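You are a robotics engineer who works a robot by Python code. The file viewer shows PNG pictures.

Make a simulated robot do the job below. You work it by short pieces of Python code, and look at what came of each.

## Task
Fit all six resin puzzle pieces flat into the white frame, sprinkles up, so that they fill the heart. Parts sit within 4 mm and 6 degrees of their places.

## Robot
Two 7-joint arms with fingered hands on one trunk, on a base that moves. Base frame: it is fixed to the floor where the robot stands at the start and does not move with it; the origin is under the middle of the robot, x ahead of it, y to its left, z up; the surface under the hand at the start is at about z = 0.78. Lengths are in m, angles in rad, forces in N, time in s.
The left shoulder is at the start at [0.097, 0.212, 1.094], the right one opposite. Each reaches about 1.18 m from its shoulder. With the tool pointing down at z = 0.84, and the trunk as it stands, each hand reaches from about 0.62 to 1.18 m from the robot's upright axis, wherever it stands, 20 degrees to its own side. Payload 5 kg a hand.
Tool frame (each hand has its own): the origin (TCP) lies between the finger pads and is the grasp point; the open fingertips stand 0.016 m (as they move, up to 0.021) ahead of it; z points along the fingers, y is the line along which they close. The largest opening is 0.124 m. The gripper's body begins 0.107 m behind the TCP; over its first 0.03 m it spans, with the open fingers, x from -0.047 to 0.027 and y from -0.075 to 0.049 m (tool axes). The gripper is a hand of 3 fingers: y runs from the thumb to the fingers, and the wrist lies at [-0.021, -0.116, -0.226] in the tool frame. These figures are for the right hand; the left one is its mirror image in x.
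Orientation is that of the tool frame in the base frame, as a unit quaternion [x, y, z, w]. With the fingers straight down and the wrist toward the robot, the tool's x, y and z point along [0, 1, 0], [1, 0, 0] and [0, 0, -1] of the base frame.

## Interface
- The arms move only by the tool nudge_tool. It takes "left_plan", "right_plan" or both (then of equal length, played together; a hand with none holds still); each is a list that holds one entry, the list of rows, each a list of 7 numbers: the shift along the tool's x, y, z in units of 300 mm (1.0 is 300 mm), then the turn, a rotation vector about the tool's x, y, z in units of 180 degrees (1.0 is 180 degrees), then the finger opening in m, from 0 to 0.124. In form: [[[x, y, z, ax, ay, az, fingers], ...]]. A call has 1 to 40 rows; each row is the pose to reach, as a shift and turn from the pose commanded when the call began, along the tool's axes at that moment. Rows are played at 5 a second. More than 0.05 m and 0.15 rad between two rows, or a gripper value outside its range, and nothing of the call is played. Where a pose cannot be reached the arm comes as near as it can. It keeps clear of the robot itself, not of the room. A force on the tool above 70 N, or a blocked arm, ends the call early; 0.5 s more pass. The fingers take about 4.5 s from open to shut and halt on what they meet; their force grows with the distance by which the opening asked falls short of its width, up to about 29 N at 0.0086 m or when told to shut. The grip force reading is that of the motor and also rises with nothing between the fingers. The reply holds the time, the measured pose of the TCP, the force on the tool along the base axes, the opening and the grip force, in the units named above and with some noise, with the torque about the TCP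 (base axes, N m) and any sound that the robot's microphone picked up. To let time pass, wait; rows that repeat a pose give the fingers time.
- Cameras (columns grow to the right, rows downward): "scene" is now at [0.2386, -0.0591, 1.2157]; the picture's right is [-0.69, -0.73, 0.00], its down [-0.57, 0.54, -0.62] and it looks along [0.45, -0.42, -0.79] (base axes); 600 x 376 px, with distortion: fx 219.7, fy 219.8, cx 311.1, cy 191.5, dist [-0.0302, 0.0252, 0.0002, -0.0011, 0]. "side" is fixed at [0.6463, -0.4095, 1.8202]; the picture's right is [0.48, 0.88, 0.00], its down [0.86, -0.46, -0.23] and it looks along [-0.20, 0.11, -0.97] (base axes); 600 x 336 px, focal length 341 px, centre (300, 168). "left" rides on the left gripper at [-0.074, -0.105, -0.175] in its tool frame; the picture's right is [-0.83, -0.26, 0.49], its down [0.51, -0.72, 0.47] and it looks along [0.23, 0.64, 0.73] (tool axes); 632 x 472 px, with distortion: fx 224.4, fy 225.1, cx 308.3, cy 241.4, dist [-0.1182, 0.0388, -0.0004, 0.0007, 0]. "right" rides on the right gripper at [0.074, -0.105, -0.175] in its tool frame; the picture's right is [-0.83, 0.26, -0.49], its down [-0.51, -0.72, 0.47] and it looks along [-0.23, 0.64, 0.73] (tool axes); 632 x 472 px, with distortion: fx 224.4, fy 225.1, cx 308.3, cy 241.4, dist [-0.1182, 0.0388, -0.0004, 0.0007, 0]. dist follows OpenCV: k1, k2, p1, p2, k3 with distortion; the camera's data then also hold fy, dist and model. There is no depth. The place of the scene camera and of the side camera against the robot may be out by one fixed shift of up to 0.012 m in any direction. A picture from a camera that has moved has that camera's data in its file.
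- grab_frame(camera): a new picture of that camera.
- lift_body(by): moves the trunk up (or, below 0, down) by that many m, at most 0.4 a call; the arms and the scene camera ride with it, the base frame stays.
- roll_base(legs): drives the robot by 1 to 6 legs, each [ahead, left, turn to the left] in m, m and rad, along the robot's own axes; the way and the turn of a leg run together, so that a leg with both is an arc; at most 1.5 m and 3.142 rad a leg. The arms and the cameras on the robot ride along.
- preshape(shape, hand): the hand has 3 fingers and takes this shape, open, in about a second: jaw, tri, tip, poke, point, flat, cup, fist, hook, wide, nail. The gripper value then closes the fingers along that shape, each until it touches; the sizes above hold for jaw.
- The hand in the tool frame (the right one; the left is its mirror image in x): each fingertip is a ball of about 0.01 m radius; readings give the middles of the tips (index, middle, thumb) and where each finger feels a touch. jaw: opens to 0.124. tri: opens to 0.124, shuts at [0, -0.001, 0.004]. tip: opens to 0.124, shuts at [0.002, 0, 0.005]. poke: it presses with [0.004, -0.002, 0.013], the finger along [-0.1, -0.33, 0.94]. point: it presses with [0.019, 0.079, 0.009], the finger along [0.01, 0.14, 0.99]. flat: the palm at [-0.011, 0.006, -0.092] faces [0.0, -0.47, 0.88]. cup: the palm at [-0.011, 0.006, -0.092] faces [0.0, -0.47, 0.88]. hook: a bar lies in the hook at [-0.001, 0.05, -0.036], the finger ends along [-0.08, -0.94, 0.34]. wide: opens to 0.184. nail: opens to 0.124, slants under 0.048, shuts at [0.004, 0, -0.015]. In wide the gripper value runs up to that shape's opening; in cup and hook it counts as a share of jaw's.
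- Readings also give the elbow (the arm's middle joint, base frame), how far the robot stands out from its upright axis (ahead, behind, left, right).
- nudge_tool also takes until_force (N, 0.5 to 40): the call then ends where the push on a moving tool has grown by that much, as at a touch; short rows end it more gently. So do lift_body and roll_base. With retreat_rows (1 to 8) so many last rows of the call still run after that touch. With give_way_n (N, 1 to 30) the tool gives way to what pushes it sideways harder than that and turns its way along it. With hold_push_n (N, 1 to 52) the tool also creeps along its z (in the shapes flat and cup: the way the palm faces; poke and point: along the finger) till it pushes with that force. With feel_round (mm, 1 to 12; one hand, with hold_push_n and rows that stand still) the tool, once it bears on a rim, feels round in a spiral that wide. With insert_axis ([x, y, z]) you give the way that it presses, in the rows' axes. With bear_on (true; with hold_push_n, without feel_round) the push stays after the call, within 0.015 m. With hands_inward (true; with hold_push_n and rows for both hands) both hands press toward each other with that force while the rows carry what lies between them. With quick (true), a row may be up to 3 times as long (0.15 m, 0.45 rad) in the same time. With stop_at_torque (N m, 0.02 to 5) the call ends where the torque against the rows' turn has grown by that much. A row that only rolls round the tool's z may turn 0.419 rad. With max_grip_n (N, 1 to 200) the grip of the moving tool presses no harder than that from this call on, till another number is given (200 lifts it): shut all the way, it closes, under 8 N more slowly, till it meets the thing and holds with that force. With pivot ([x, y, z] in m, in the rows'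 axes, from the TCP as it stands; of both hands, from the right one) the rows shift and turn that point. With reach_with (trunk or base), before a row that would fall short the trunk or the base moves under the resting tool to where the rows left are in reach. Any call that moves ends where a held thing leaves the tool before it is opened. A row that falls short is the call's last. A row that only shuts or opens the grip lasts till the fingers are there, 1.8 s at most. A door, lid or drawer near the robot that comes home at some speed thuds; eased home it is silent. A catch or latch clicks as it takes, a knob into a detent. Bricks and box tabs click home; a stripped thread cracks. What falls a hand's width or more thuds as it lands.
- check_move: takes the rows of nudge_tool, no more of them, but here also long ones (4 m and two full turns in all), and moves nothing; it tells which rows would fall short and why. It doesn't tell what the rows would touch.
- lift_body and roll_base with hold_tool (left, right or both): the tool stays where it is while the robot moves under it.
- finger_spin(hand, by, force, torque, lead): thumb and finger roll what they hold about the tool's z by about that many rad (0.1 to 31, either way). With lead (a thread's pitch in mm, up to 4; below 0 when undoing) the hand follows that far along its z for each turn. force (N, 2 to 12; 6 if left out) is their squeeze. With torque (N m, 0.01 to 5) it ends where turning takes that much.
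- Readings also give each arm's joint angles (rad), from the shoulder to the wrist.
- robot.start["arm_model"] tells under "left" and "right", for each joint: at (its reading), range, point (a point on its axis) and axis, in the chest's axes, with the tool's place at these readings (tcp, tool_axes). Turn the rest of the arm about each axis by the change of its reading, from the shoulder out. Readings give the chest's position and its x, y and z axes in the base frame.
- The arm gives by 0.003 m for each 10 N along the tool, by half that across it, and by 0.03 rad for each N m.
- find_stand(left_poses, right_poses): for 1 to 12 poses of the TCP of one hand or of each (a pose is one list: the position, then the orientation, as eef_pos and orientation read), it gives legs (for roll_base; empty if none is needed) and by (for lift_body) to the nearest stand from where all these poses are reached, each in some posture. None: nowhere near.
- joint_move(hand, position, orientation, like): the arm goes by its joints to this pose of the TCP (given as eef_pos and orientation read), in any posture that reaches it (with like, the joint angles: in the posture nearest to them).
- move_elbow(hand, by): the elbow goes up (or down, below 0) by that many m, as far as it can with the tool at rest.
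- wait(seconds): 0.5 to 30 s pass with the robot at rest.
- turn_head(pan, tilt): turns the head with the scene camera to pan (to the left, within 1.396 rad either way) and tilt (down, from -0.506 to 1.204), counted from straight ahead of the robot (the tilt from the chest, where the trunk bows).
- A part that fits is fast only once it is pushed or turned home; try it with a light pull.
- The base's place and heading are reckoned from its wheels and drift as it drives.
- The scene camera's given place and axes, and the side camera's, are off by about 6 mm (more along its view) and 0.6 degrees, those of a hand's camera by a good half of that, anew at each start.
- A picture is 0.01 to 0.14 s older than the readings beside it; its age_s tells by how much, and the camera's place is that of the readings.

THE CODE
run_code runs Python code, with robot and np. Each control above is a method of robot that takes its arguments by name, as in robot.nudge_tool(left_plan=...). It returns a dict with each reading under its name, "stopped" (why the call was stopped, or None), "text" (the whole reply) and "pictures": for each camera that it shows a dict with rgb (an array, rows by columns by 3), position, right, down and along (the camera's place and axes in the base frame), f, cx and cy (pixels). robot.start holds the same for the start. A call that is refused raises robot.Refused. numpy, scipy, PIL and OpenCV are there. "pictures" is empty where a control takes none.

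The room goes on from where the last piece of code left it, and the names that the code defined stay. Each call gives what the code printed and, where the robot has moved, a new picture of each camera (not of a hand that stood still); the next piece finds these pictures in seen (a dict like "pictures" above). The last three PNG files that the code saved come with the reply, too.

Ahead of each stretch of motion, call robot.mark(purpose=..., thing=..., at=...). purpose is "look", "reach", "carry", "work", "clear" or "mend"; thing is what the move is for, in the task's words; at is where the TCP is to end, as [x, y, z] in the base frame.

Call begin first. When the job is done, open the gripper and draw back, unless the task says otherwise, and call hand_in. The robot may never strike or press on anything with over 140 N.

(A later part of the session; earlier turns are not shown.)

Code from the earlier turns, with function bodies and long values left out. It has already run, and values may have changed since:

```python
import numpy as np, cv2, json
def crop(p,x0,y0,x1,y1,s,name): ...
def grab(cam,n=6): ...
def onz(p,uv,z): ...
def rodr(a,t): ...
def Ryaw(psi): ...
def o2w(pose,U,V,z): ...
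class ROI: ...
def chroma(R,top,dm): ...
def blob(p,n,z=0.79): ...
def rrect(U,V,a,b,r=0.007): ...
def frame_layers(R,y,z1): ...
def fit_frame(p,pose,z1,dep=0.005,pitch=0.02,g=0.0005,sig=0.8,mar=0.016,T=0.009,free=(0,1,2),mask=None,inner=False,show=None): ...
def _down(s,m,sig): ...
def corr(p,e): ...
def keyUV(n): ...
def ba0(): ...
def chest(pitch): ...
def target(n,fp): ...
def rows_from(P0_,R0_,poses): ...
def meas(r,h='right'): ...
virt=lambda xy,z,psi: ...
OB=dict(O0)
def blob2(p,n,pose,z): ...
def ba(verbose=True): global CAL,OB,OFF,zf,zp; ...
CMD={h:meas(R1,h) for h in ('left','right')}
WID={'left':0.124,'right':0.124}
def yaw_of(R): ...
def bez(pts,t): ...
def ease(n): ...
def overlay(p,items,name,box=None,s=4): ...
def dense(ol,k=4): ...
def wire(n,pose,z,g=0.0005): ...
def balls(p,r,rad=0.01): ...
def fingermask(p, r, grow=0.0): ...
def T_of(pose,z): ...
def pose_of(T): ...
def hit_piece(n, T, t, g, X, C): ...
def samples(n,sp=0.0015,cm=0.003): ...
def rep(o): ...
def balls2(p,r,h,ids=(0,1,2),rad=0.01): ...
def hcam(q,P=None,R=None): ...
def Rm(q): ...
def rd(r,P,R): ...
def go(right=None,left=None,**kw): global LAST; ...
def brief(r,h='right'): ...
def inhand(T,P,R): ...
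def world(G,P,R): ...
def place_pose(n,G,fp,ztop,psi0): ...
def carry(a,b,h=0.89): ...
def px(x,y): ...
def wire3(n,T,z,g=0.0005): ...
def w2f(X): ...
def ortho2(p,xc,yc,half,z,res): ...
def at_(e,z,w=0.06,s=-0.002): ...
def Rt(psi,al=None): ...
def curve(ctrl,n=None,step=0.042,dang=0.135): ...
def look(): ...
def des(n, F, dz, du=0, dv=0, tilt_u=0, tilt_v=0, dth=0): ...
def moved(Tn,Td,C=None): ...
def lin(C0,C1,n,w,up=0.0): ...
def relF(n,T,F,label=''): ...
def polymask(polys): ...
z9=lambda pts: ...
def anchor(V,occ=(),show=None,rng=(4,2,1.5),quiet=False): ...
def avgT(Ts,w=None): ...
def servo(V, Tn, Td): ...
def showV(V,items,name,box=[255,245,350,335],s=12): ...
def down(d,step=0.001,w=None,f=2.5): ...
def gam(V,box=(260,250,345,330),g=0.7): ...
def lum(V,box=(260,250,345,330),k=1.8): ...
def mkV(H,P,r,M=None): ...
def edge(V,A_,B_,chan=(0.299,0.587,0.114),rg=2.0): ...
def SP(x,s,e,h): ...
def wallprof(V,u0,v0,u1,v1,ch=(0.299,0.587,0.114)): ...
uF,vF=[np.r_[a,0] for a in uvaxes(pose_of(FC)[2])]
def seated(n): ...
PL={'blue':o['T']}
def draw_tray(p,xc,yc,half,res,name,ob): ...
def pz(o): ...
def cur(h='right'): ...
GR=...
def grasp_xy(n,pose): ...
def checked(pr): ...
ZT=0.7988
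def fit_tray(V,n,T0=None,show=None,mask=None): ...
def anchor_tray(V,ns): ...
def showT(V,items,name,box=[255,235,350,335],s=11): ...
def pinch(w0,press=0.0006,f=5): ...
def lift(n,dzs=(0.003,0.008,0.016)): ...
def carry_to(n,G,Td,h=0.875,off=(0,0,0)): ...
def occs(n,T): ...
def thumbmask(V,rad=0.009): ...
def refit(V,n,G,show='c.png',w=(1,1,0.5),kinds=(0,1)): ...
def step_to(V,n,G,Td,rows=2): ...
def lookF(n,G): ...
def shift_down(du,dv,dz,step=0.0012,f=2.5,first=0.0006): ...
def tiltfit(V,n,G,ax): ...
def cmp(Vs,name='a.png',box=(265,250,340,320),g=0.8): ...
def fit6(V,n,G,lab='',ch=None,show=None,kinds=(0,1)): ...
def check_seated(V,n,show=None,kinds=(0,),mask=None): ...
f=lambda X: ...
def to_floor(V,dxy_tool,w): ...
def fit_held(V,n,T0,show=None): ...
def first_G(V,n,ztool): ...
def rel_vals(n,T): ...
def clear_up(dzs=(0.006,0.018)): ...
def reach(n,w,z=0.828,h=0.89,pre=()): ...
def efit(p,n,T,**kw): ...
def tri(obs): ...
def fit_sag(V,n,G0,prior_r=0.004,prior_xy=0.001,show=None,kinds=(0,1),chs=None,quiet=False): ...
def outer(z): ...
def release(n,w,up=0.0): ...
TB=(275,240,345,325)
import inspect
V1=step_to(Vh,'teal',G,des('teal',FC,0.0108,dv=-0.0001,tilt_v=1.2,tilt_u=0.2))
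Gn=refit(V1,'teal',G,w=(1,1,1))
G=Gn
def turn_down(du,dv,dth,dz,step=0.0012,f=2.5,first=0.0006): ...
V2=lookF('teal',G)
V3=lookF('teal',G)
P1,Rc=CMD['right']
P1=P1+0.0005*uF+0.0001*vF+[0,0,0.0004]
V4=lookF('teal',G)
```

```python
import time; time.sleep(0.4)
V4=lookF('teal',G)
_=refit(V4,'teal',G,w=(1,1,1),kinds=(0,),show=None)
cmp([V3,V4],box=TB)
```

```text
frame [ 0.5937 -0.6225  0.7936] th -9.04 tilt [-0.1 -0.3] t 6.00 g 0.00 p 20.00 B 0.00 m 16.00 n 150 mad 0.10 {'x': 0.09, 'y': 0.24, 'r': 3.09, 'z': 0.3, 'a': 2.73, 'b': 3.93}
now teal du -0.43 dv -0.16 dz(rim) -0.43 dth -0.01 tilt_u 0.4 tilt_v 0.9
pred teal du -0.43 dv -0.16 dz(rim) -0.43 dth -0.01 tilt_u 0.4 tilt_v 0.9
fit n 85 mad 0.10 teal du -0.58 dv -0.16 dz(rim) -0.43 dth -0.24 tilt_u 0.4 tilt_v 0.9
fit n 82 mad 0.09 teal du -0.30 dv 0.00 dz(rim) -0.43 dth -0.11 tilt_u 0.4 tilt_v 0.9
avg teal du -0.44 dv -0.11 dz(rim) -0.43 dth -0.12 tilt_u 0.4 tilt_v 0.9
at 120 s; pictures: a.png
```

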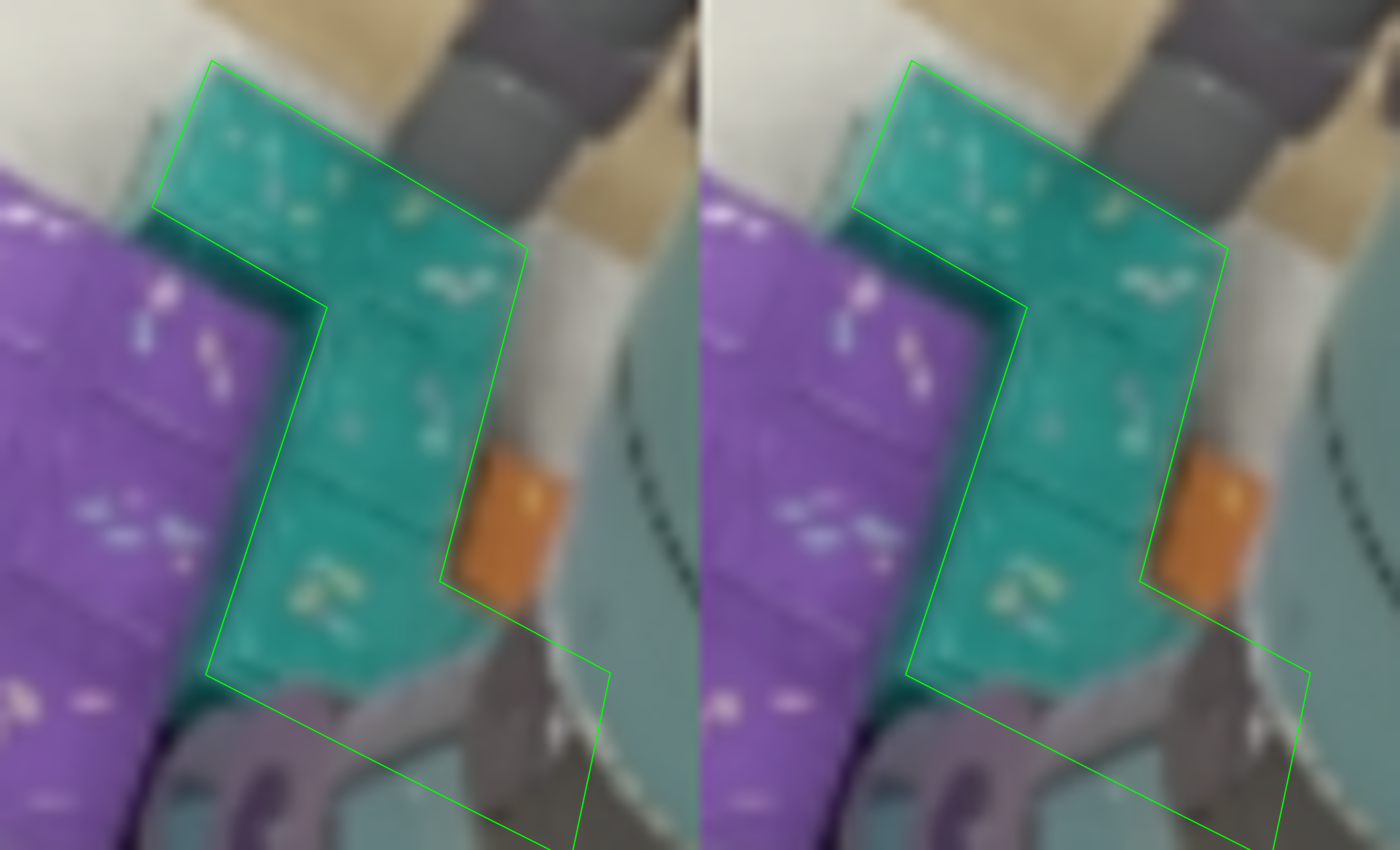

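```python
V=release('teal',0.065,up=0.0)
```

```text
t 121.6 stop None pos [ 0.6256 -0.6077  0.8071] yaw -9.01 err mm [-1.  -0.9 -0.6] deg [-0.11  0.23 -0.08] F [0.5, 1.9, 0.0] w 0.0659 gf 0.1
   tips [0.0001, 0.0409, 0.0055] [0.001, -0.0473, 0.0038] elbow [0.0785, -0.7306, 1.0718] q [-0.026, 1.504, 0.557, 1.56, 1.119, -0.909, 0.67] {'left_mean force': [-0.06, 0.03, 0.05], 'right_mean force': [0.3, 0.47, 0.34], 'right_touch': [None, None, [-0.0093, -0.0458, 0.0069]]}
frame [ 0.5939 -0.6217  0.7935] th -9.16 tilt [-0.1 -0.2] t 6.00 g 0.00 p 20.00 B 0.00 m 16.00 n 149 mad 0.10 {'x': 0.09, 'y': 0.22, 'r': 3.04, 'z': 0.28, 'a': 2.43, 'b': 3.63}
seated? n 73 mad 0.11 teal du 0.48 dv -0.53 dz(rim) -6.00 dth 0.06 tilt_u -0.0 tilt_v -0.0
at 122 s; pictures: scene, right, side, a.png
```

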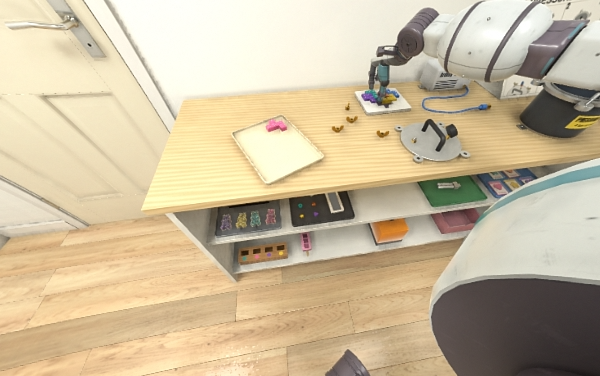

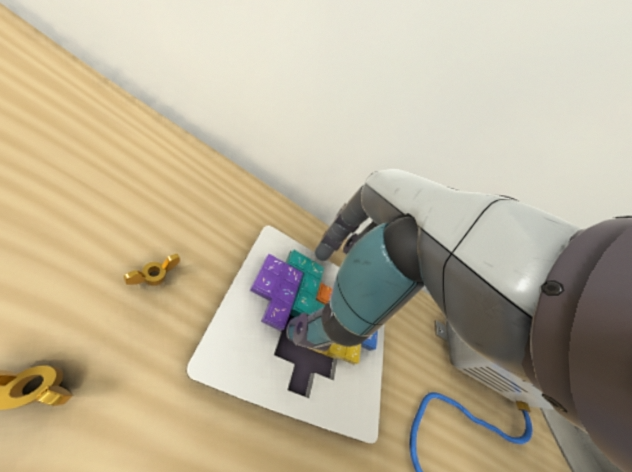

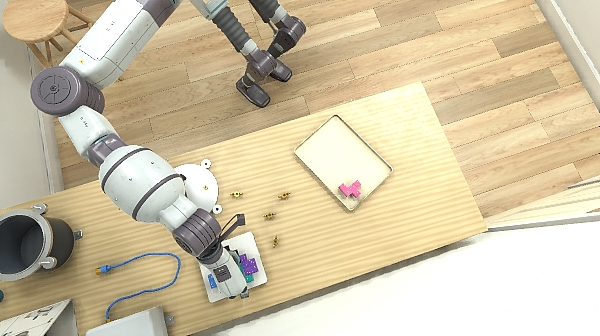

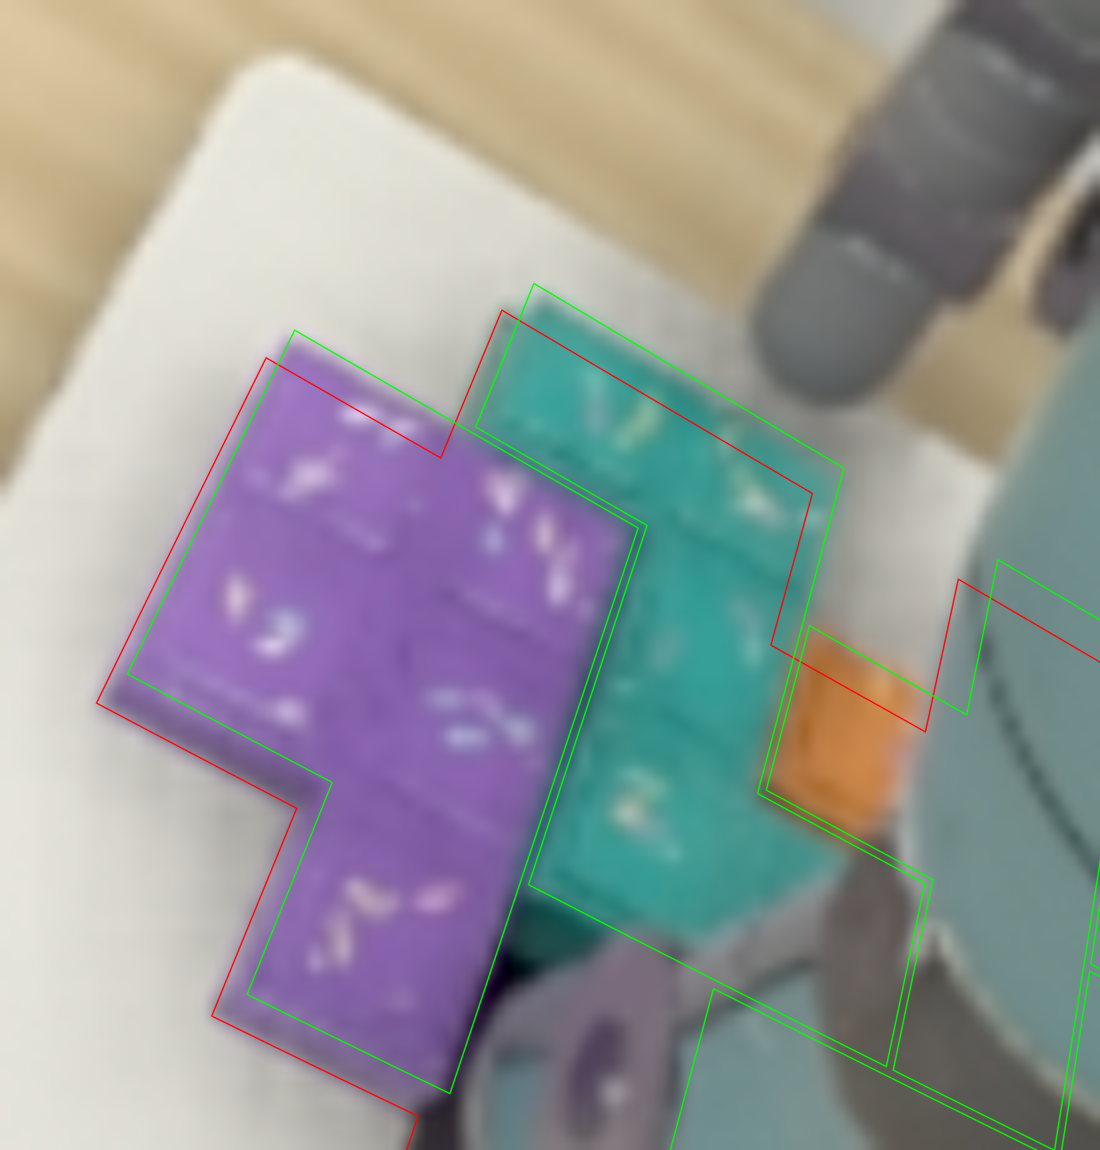

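```python
PL['teal']=V['T']
print(OB['pink'],GR['pink'],grasp_xy('pink',OB['pink']))
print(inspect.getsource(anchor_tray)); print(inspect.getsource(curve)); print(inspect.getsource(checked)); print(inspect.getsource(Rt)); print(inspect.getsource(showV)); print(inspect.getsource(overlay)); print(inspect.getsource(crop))
S=grab('side'); 
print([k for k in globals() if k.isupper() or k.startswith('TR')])
```

```text
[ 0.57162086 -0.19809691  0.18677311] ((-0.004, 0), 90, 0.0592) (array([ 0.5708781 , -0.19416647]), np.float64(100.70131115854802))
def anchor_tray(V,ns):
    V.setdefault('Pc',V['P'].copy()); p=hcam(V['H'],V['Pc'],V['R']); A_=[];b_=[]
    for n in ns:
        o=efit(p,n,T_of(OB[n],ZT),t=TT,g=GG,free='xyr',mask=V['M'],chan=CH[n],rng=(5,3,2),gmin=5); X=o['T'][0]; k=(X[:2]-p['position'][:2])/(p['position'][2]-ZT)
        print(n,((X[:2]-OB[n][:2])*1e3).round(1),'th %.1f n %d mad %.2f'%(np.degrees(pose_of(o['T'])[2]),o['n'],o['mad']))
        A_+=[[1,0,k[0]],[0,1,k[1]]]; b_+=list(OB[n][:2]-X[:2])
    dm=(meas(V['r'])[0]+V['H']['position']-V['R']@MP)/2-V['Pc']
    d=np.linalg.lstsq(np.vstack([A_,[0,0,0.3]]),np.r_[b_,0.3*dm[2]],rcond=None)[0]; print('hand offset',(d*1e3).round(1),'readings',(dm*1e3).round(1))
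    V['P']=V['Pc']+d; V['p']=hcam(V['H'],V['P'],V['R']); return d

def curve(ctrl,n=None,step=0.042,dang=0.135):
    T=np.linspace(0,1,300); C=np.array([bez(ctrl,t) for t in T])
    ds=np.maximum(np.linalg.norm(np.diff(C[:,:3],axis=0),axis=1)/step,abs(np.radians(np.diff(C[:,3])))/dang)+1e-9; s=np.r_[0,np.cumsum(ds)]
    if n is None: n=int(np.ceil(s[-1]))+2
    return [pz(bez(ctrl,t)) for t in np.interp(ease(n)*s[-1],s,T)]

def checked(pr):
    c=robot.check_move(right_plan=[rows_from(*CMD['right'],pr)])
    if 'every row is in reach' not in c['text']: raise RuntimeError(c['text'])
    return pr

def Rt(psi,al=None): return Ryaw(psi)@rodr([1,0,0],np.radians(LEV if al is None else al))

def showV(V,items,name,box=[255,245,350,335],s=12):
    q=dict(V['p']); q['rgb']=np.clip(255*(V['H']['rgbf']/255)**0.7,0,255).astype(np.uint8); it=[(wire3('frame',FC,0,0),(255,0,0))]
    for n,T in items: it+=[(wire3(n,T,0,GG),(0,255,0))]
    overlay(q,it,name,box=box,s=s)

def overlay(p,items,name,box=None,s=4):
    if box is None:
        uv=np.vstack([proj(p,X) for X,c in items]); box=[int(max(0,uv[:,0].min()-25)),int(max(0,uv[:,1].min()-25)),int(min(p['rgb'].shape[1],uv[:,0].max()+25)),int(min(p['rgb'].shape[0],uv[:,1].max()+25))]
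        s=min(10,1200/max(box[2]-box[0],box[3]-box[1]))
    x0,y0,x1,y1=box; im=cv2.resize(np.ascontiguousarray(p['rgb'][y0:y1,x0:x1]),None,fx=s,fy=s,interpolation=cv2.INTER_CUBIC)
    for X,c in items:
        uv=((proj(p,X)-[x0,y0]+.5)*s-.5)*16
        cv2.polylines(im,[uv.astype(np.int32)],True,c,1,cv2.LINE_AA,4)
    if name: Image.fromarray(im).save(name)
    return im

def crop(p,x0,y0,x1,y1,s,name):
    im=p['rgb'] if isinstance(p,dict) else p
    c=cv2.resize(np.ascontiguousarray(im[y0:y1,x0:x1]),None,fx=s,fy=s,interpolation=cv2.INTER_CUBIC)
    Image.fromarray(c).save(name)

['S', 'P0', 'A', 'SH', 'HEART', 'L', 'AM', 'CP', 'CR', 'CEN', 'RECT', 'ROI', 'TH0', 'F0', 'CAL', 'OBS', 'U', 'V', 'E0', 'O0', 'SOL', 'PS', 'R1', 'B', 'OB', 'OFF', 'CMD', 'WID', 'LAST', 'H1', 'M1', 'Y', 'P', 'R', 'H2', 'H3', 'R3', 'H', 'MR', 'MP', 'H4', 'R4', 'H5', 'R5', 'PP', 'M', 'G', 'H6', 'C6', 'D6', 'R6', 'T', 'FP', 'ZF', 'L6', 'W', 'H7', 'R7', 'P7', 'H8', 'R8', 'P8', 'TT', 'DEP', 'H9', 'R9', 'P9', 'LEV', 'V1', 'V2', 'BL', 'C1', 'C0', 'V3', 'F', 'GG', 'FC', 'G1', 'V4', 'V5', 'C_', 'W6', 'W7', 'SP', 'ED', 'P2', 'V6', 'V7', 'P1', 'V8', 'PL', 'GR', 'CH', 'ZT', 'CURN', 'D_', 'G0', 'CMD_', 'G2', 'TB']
at 122 s; pictures: none, as the robot has not moved
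```

```python
P,Rc=CMD['right']; w=WID['right']
pre=[(P-0.0009*uF+[0,0,0.0005],Rc,w),(P-0.0011*uF+[0,0,0.003],Rc,w),(P-0.0011*uF+[0,0,0.009],Rc,w),(P-0.0011*uF+[0,0,0.021],Rc,w)]
r=reach('pink',0.065,pre=pre)
CURN='pink'
V=look(); d=anchor_tray(V,['pink']); o=fit_tray(V,'pink',show='c.png')
S=grab('side'); crop(S,190,220,290,315,10,'b.png')
```

```text
t 126.2 stop None pos [ 0.57   -0.1953  0.827 ] yaw 100.79 err mm [-0.9 -1.1 -1. ] deg [-0.09  0.13  0.09] F [0.1, 1.4, -0.1] w 0.0644 gf 0.1
   tips [0.0001, 0.0409, 0.0055] [-0.0009, -0.0434, 0.0037] elbow [0.268, -0.5546, 1.1792] q [-0.571, 2.121, 0.885, 1.431, 2.513, -1.009, -1.36] {'text': "clock: 126.2\nleft_eef_pos: [0.0984, 0.3543, 1.0189]\nleft_orientation: [0.551, 0.834, 0.001, 0.0]\nleft_wrist_force: [0.6, 0.9, 0.2]\nleft_wrist_torque: [-0.03, 0.0, -0.01]\nleft_width: 0.1238\nleft_gripper_force: 0.0\nleft_shape: jaw\nleft_fingertips: [[-0.0087, 0.0712, 0.0032], [0.0164, 0.0715, 0.005], [0.0004, -0.0716, 0.0017]]\nleft_joint angles: [2.314, 1.398, -1.283, 2.424, 1.342, -1.489, 1.023]\nleft_elbow: [-0.3692, 0.5675, 1.1234]\nright_eef_pos: [0.57, -0.1953, 0.827]\nright_orientation: [-0.094, 0.995, 0.008, -0.002]\nright_wrist_force: [0.1, 1.4, -0.1]\nright_wrist_torque: [-0.02, 0.01, -0.01]\nright_width: 0.0644\nright_gripper_force: 0.1\nright_shape: tip\nright_fingertips: [[0.0001, 0.0409, 0.0055], [-0.0133, -0.0032, -0.057], [-0.0009, -0.0434, 0.0037]]\nright_joint angles: [-0.571, 2.121, 0.885, 1.431, 2.513, -1.009, -1.36]\nright_elbow: [0.268, -0.5546, 1.1792]\nright joints allow a turn about the tool's z of: [1.047, -2.094]\ntrunk travel left (down, up): [-0.289, 0.275]\nrobot x, y, heading: [-0.3014, -0.1419, 0.397]\nstands out: [0.824, 0.295, 0.758, 0.693]\nchest position: [-0.2247, -0.1066, 1.1114]\nchest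 axes: [[0.749, 0.3191, -0.5807], [-0.3918, 0.9201, 0.0002], [0.5343, 0.2273, 0.8142]]\nhead pan, tilt: [-0.756, 0.904]", 'clock': 126.2, 'left_eef_pos': [0.0984, 0.3543, 1.0189], 'left_orientation': [0.551, 0.834, 0.001, 0.0], 'left_wrist_force': [0.6, 0.9, 0.2], 'left_wrist_torque': [-0.03, 0.0, -0.01], 'left_width': 0.1238, 'left_gripper_force': 0.0, 'left_shape': 'jaw', 'left_fingertips': [[-0.0087, 0.0712, 0.0032], [0.0164, 0.0715, 0.005], [0.0004, -0.0716, 0.0017]], 'left_joint angles': [2.314, 1.398, -1.283, 2.424, 1.342, -1.489, 1.023], 'left_elbow': [-0.3692, 0.5675, 1.1234], 'right_eef_pos': [0.57, -0.1953, 0.827], 'right_orientation': [-0.094, 0.995, 0.008, -0.002], 'right_wrist_force': [0.1, 1.4, -0.1], 'right_wrist_torque': [-0.02, 0.01, -0.01], 'right_width': 0.0644, 'right_gripper_force': 0.1, 'right_shape': 'tip', 'right_fingertips': [[0.0001, 0.0409, 0.0055], [-0.0133, -0.0032, -0.057], [-0.0009, -0.0434, 0.0037]], 'right_joint angles': [-0.571, 2.121, 0.885, 1.431, 2.513, -1.009, -1.36], 'right_elbow': [0.268, -0.5546, 1.1792], 'trunk travel left (down, up)': [-0.289, 0.275], 'robot x, y, heading': [-0.3014, -0.1419, 0.397], 'stands out': [0.824, 0.295, 0.758, 0.693], 'chest position': [-0.2247, -0.1066, 1.1114], 'chest axes': [[0.749, 0.3191, -0.5807], [-0.3918, 0.9201, 0.0002], [0.5343, 0.2273, 0.8142]], 'head pan, tilt': [-0.756, 0.904], 'pictures': {}}
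pink [-2.1  0.6] th 10.5 n 112 mad 0.14
hand offset [ 2.1 -0.5 -0.3] readings [-0.1 -0.6 -0.3]
pink [ 0.5716 -0.1981  0.7988] th 10.41 tilt [0. 0.] t 13.00 g 0.40 p 20.00 B 0.00 m 16.00 n 114 mad 0.14 {'x': 0.15, 'y': 0.09, 'r': 4.39}
pink [ 0.5718 -0.198   0.7988] th 10.43 tilt [0. 0.] t 13.00 g 0.40 p 20.00 B 0.00 m 16.00 n 107 mad 0.10 {'x': 0.13, 'y': 0.09, 'r': 4.57}
at 126 s; pictures: scene, right, side, c.png, b.png
```

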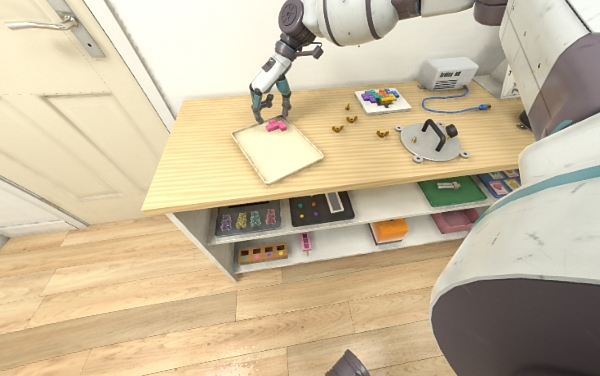

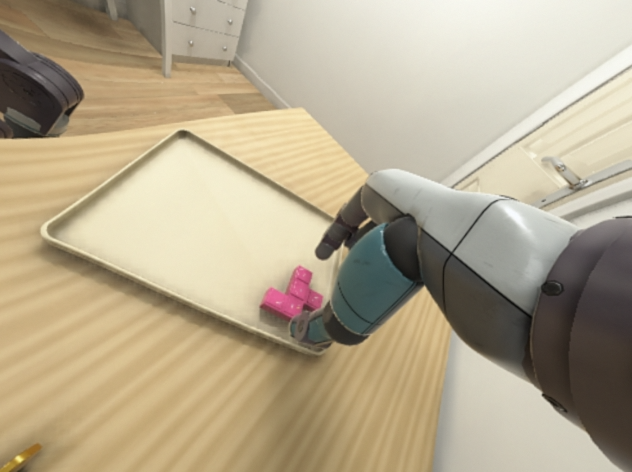

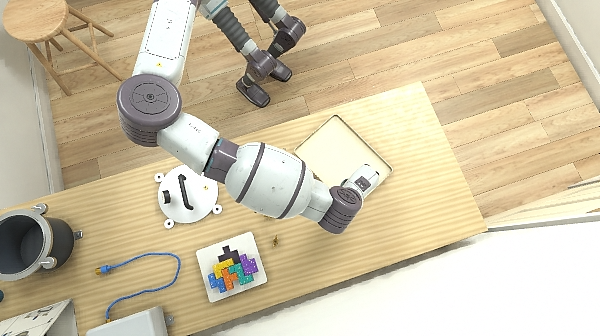

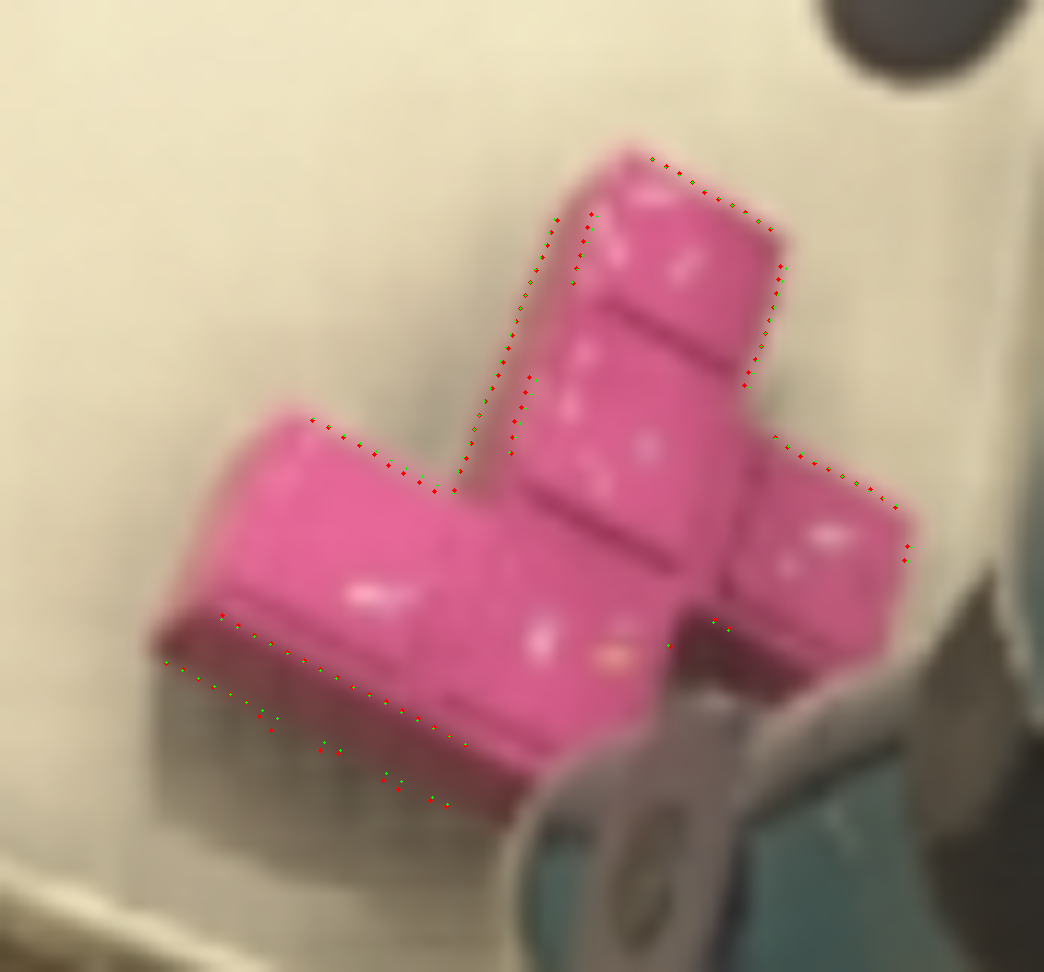

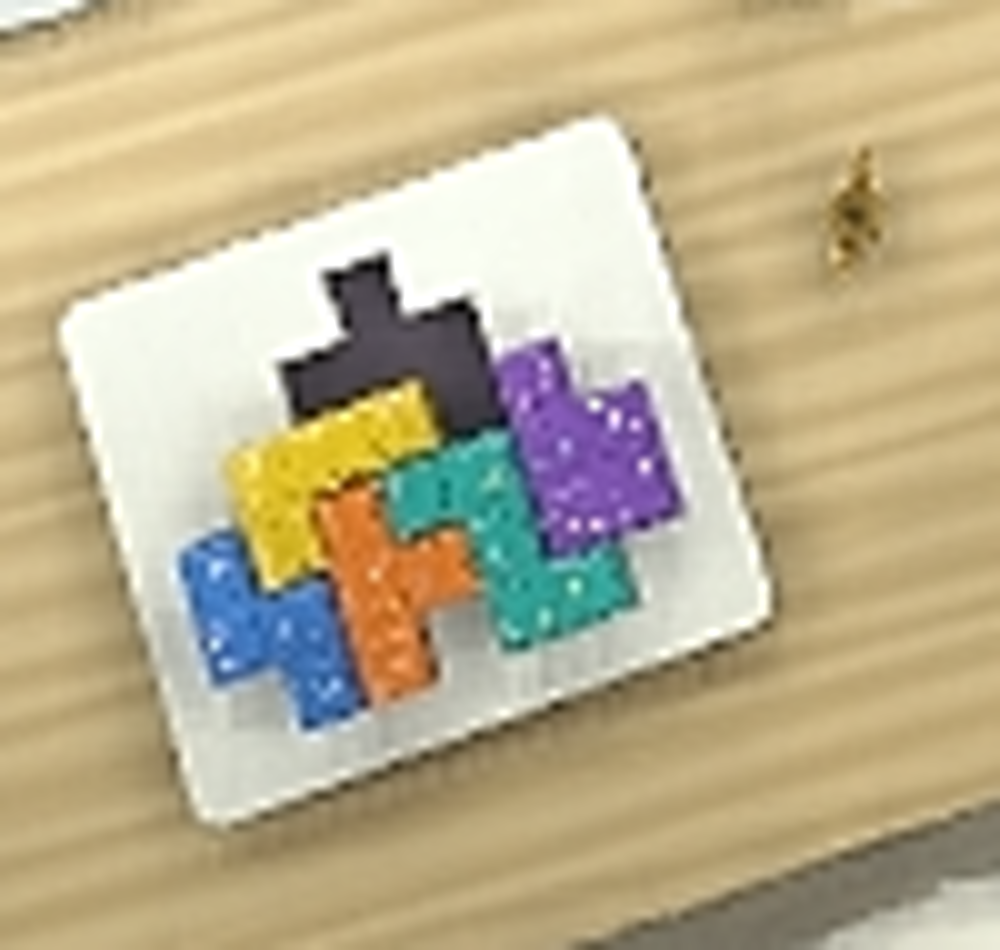

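```python
Vp0=V; Tp=o['T']
def gp_tool(V,n,T):
    c=GR[n][0]; X=T[0]+T[1]@np.array([c[0],c[1],0]); Rz=Ryaw(yaw_of(V['R'])); return Rz.T@(X-V['P']), (np.degrees(pose_of(T)[2])+GR[n][1]-yaw_of(V['R']))
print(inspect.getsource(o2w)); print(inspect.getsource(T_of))
xy,psi=grasp_xy('pink',pose_of(Tp)); Rz=Ryaw(yaw_of(V['R'])); print('grasp pt in level tool axes',(Rz.T@(np.r_[xy,ZT]-V['P'])*1e3).round(2),psi,yaw_of(V['R']))
crop(V['H'],230,270,350,370,10,'a.png')
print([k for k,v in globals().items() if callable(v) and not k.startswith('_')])
```

```text
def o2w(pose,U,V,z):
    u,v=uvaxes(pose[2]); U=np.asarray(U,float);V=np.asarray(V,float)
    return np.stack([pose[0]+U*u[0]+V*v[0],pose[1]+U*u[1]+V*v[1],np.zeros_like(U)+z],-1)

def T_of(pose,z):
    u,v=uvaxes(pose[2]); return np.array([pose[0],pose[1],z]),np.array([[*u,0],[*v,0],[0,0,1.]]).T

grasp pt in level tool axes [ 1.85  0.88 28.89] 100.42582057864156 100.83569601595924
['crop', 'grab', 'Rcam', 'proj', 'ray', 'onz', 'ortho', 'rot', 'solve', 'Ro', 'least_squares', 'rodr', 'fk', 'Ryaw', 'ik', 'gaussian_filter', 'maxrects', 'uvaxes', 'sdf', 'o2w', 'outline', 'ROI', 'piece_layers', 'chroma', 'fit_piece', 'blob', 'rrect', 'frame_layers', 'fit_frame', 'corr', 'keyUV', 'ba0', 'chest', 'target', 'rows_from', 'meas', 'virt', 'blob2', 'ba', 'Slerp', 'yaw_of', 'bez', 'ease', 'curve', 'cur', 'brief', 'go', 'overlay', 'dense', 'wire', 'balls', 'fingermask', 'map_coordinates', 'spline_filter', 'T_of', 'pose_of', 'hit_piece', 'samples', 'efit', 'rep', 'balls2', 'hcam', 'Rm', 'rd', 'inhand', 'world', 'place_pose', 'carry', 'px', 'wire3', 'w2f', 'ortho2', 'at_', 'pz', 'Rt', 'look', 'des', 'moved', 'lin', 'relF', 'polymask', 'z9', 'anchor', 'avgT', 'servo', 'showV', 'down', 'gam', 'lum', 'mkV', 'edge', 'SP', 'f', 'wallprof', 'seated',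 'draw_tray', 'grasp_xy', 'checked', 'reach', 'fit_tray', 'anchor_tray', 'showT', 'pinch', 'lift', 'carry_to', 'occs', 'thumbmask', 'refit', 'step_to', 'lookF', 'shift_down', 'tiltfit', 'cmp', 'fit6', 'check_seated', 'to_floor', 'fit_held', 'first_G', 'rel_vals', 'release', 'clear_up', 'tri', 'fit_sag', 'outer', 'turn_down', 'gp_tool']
at 126 s; pictures: a.png
```

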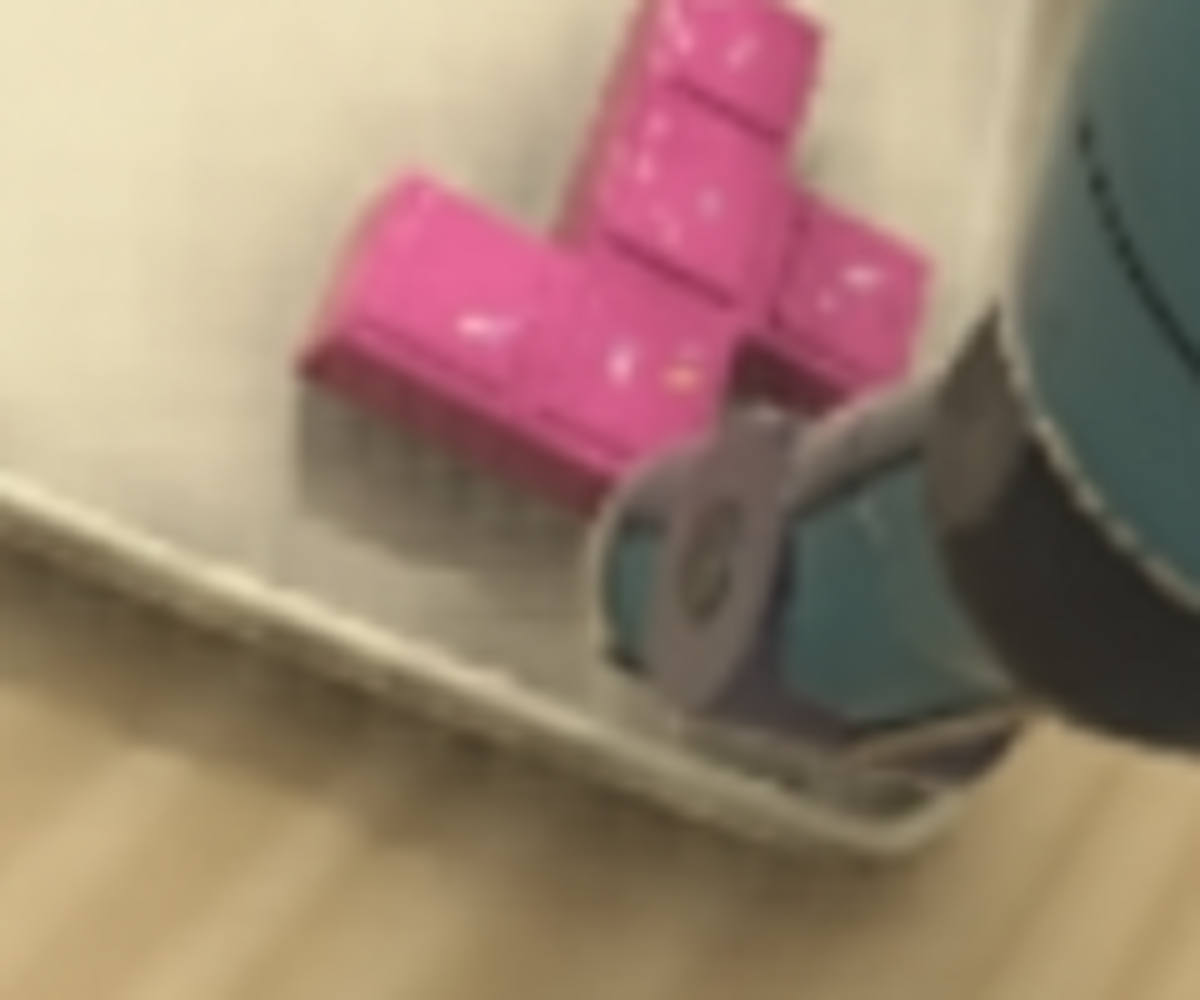

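```python
for z in (0.794,0.797,0.800):
    for q in [(0,465),(250,572),(500,678)]:
        uv=np.array([230,270])+(np.array(q)+.5)/10-.5
        try: X=onz(V['p'],uv,z)
        except Exception as e: X=onz(V['p'],uv[0],uv[1],z)
        print(z,q,(Rz.T@(np.ravel(X)-V['P'])*1e3).round(1))
```

```text
0.794 (0, 465) [ 53.2 -51.4  33.7]
0.794 (250, 572) [ 28.8 -50.2  33.7]
0.794 (500, 678) [  3.  -49.2  33.7]
0.797 (0, 465) [ 53.4 -52.3  30.7]
0.797 (250, 572) [ 29.4 -51.1  30.7]
0.797 (500, 678) [  4.  -50.2  30.7]
0.8 (0, 465) [ 53.7 -53.2  27.7]
0.8 (250, 572) [ 30.1 -52.1  27.7]
0.8 (500, 678) [  5.  -51.1  27.7]
at 126 s; pictures: none, as the robot has not moved
```

```python
def brief(r,h):
    P,R=meas(r,h)
    print('t',r['clock'],'stop',r['stopped'],'pos',P.round(4),'yaw %.2f'%yaw_of(R),'err mm',((P-CMD[h][0])*1e3).round(1),'F',r[h+'_wrist_force'],'w',r[h+'_width'],'gf',r[h+'_gripper_force'])
    print('   tips',r[h+'_fingertips'][0],r[h+'_fingertips'][2],'touch',r.get(h+'_touch'),'q',r[h+'_joint angles'],{k:v for k,v in r.items() if 'sound' in k or 'heard' in k})
P,Rc=CMD['right']; P1=P+Rz@np.array([0.0016,0.0042,0]); P1[2]=0.8175
r=go(right=[(P+(P1-P)*np.array([0.75,0.75,0.5]),Rt(100.5),0.062),(P1,Rt(100.4),0.062)])
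V=look(); d=anchor_tray(V,['pink']); o=fit_tray(V,'pink',show='c.png')
def pink_rel(V,o):
    xy,psi=grasp_xy('pink',pose_of(o['T'])); Rz=Ryaw(yaw_of(V['R'])); e=Rz.T@(np.r_[xy,ZT]-V['P']); print('grasp pt in level tool axes',(e*1e3).round(2),'psi %.2f hand %.2f'%(psi,yaw_of(V['R']))); return e
e=pink_rel(V,o); crop(V['H'],230,240,350,370,9,'a.png')
```

```text
t 127.0 stop None pos [ 0.5673 -0.1902  0.8179] yaw 100.78 err mm [-1.2  0.1  0.4] F [-0.5, -0.1, 0.6] w 0.0616 gf 0.1
   tips [0.0004, 0.0406, 0.0044] [0.0009, -0.0421, 0.0042] touch None q [-0.585, 2.122, 0.885, 1.438, 2.513, -0.988, -1.361] {}
pink [-1.7  0. ] th 10.6 n 104 mad 0.17
hand offset [ 1.6 -0.3  0.5] readings [-0.  -0.3  0.5]
pink [ 0.5716 -0.1981  0.7988] th 10.72 tilt [0. 0.] t 13.00 g 0.40 p 20.00 B 0.00 m 16.00 n 102 mad 0.14 {'x': 0.13, 'y': 0.1, 'r': 4.54}
pink [ 0.5716 -0.198   0.7988] th 10.68 tilt [0. 0.] t 13.00 g 0.40 p 20.00 B 0.00 m 16.00 n 93 mad 0.14 {'x': 0.11, 'y': 0.12, 'r': 4.77}
grasp pt in level tool axes [-0.05 -3.51 19.18] psi 100.68 hand 100.68
at 127 s; pictures: scene, right, side, c.png, a.png
```

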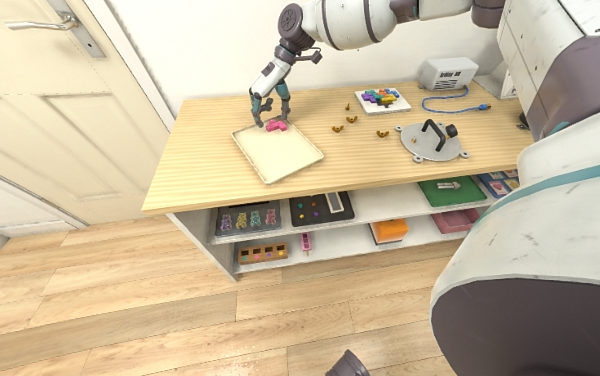

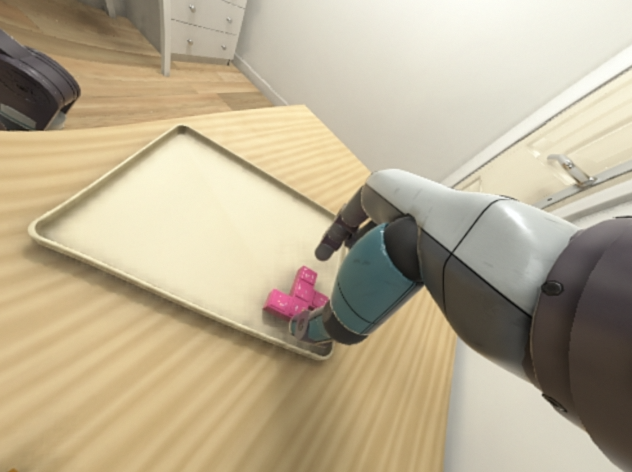

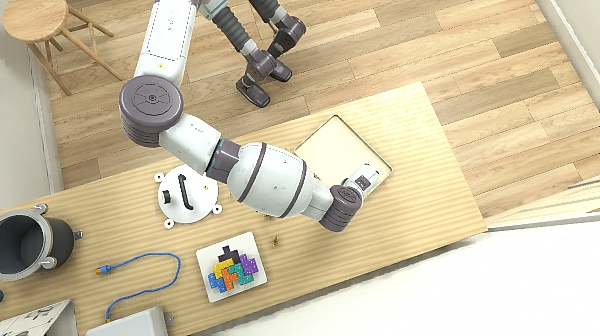

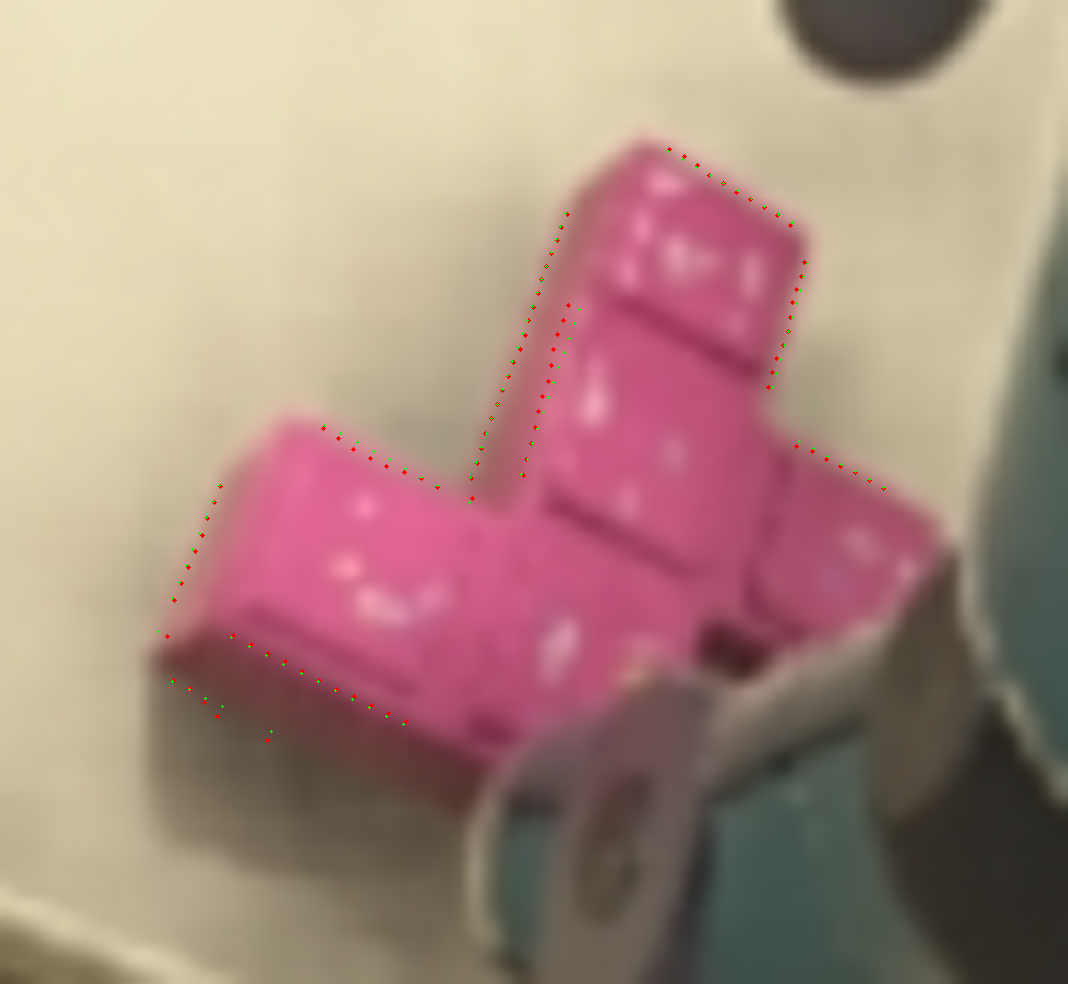

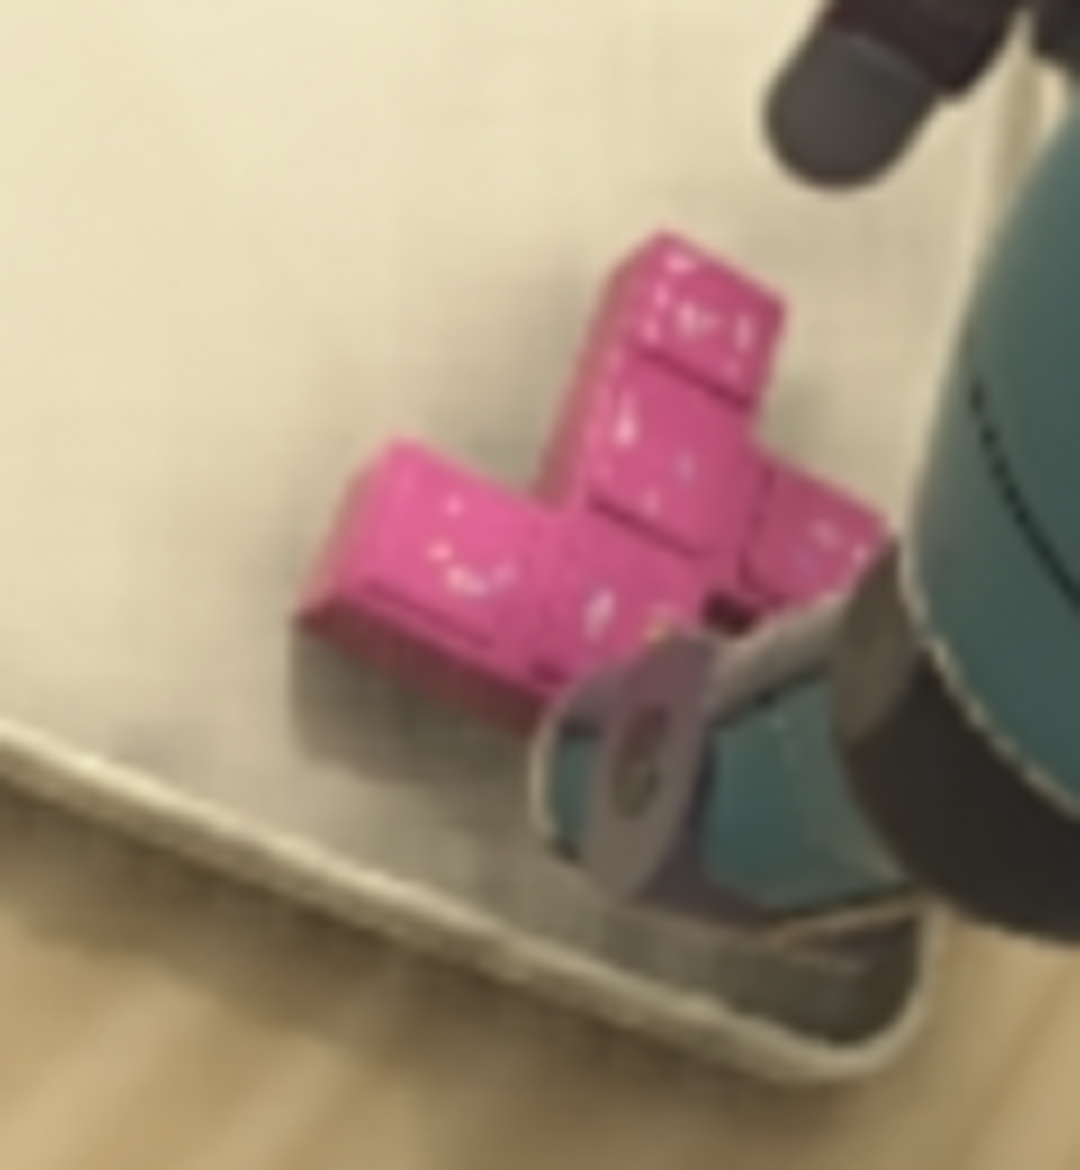

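```python
c=GR['teal'][0]; print('teal grasp pt in hand',((G[0]+G[1]@np.array([c[0],c[1],0]))*1e3).round(2))
Gteal=G
P,Rc=CMD['right']
r=go(right=[(P-[0,0,d],Rc,0.062) for d in (0.002,0.0045,0.007,0.009,0.011)],until_force=2.0)
V=look(); d=anchor_tray(V,['pink']); o=fit_tray(V,'pink',show=None); e=pink_rel(V,o); crop(V['H'],230,240,350,370,9,'a.png')
```

```text
teal grasp pt in hand [ 1.06 -0.45  1.4 ]
t 128.3 stop None pos [ 0.5683 -0.1899  0.8046] yaw 100.78 err mm [-0.2  0.4 -1.9] F [0.0, -0.5, -0.3] w 0.0616 gf 0.0
   tips [0.0004, 0.0406, 0.0044] [0.0009, -0.0421, 0.0042] touch None q [-0.604, 2.126, 0.887, 1.433, 2.515, -0.976, -1.374] {}
pink [-2.3  3.1] th 11.6 n 85 mad 0.16
hand offset [ 2.5 -2.5 -0.9] readings [ 1.4  0.2 -0.9]
pink [ 0.5717 -0.198   0.7988] th 11.60 tilt [0. 0.] t 13.00 g 0.40 p 20.00 B 0.00 m 16.00 n 86 mad 0.16 {'x': 0.12, 'y': 0.14, 'r': 5.6}
pink [ 0.5716 -0.1979  0.7988] th 11.55 tilt [0. 0.] t 13.00 g 0.40 p 20.00 B 0.00 m 16.00 n 87 mad 0.16 {'x': 0.11, 'y': 0.17, 'r': 5.76}
grasp pt in level tool axes [ 0.46 -1.08  6.77] psi 101.55 hand 100.54
at 128 s; pictures: scene, right, side, a.png
```

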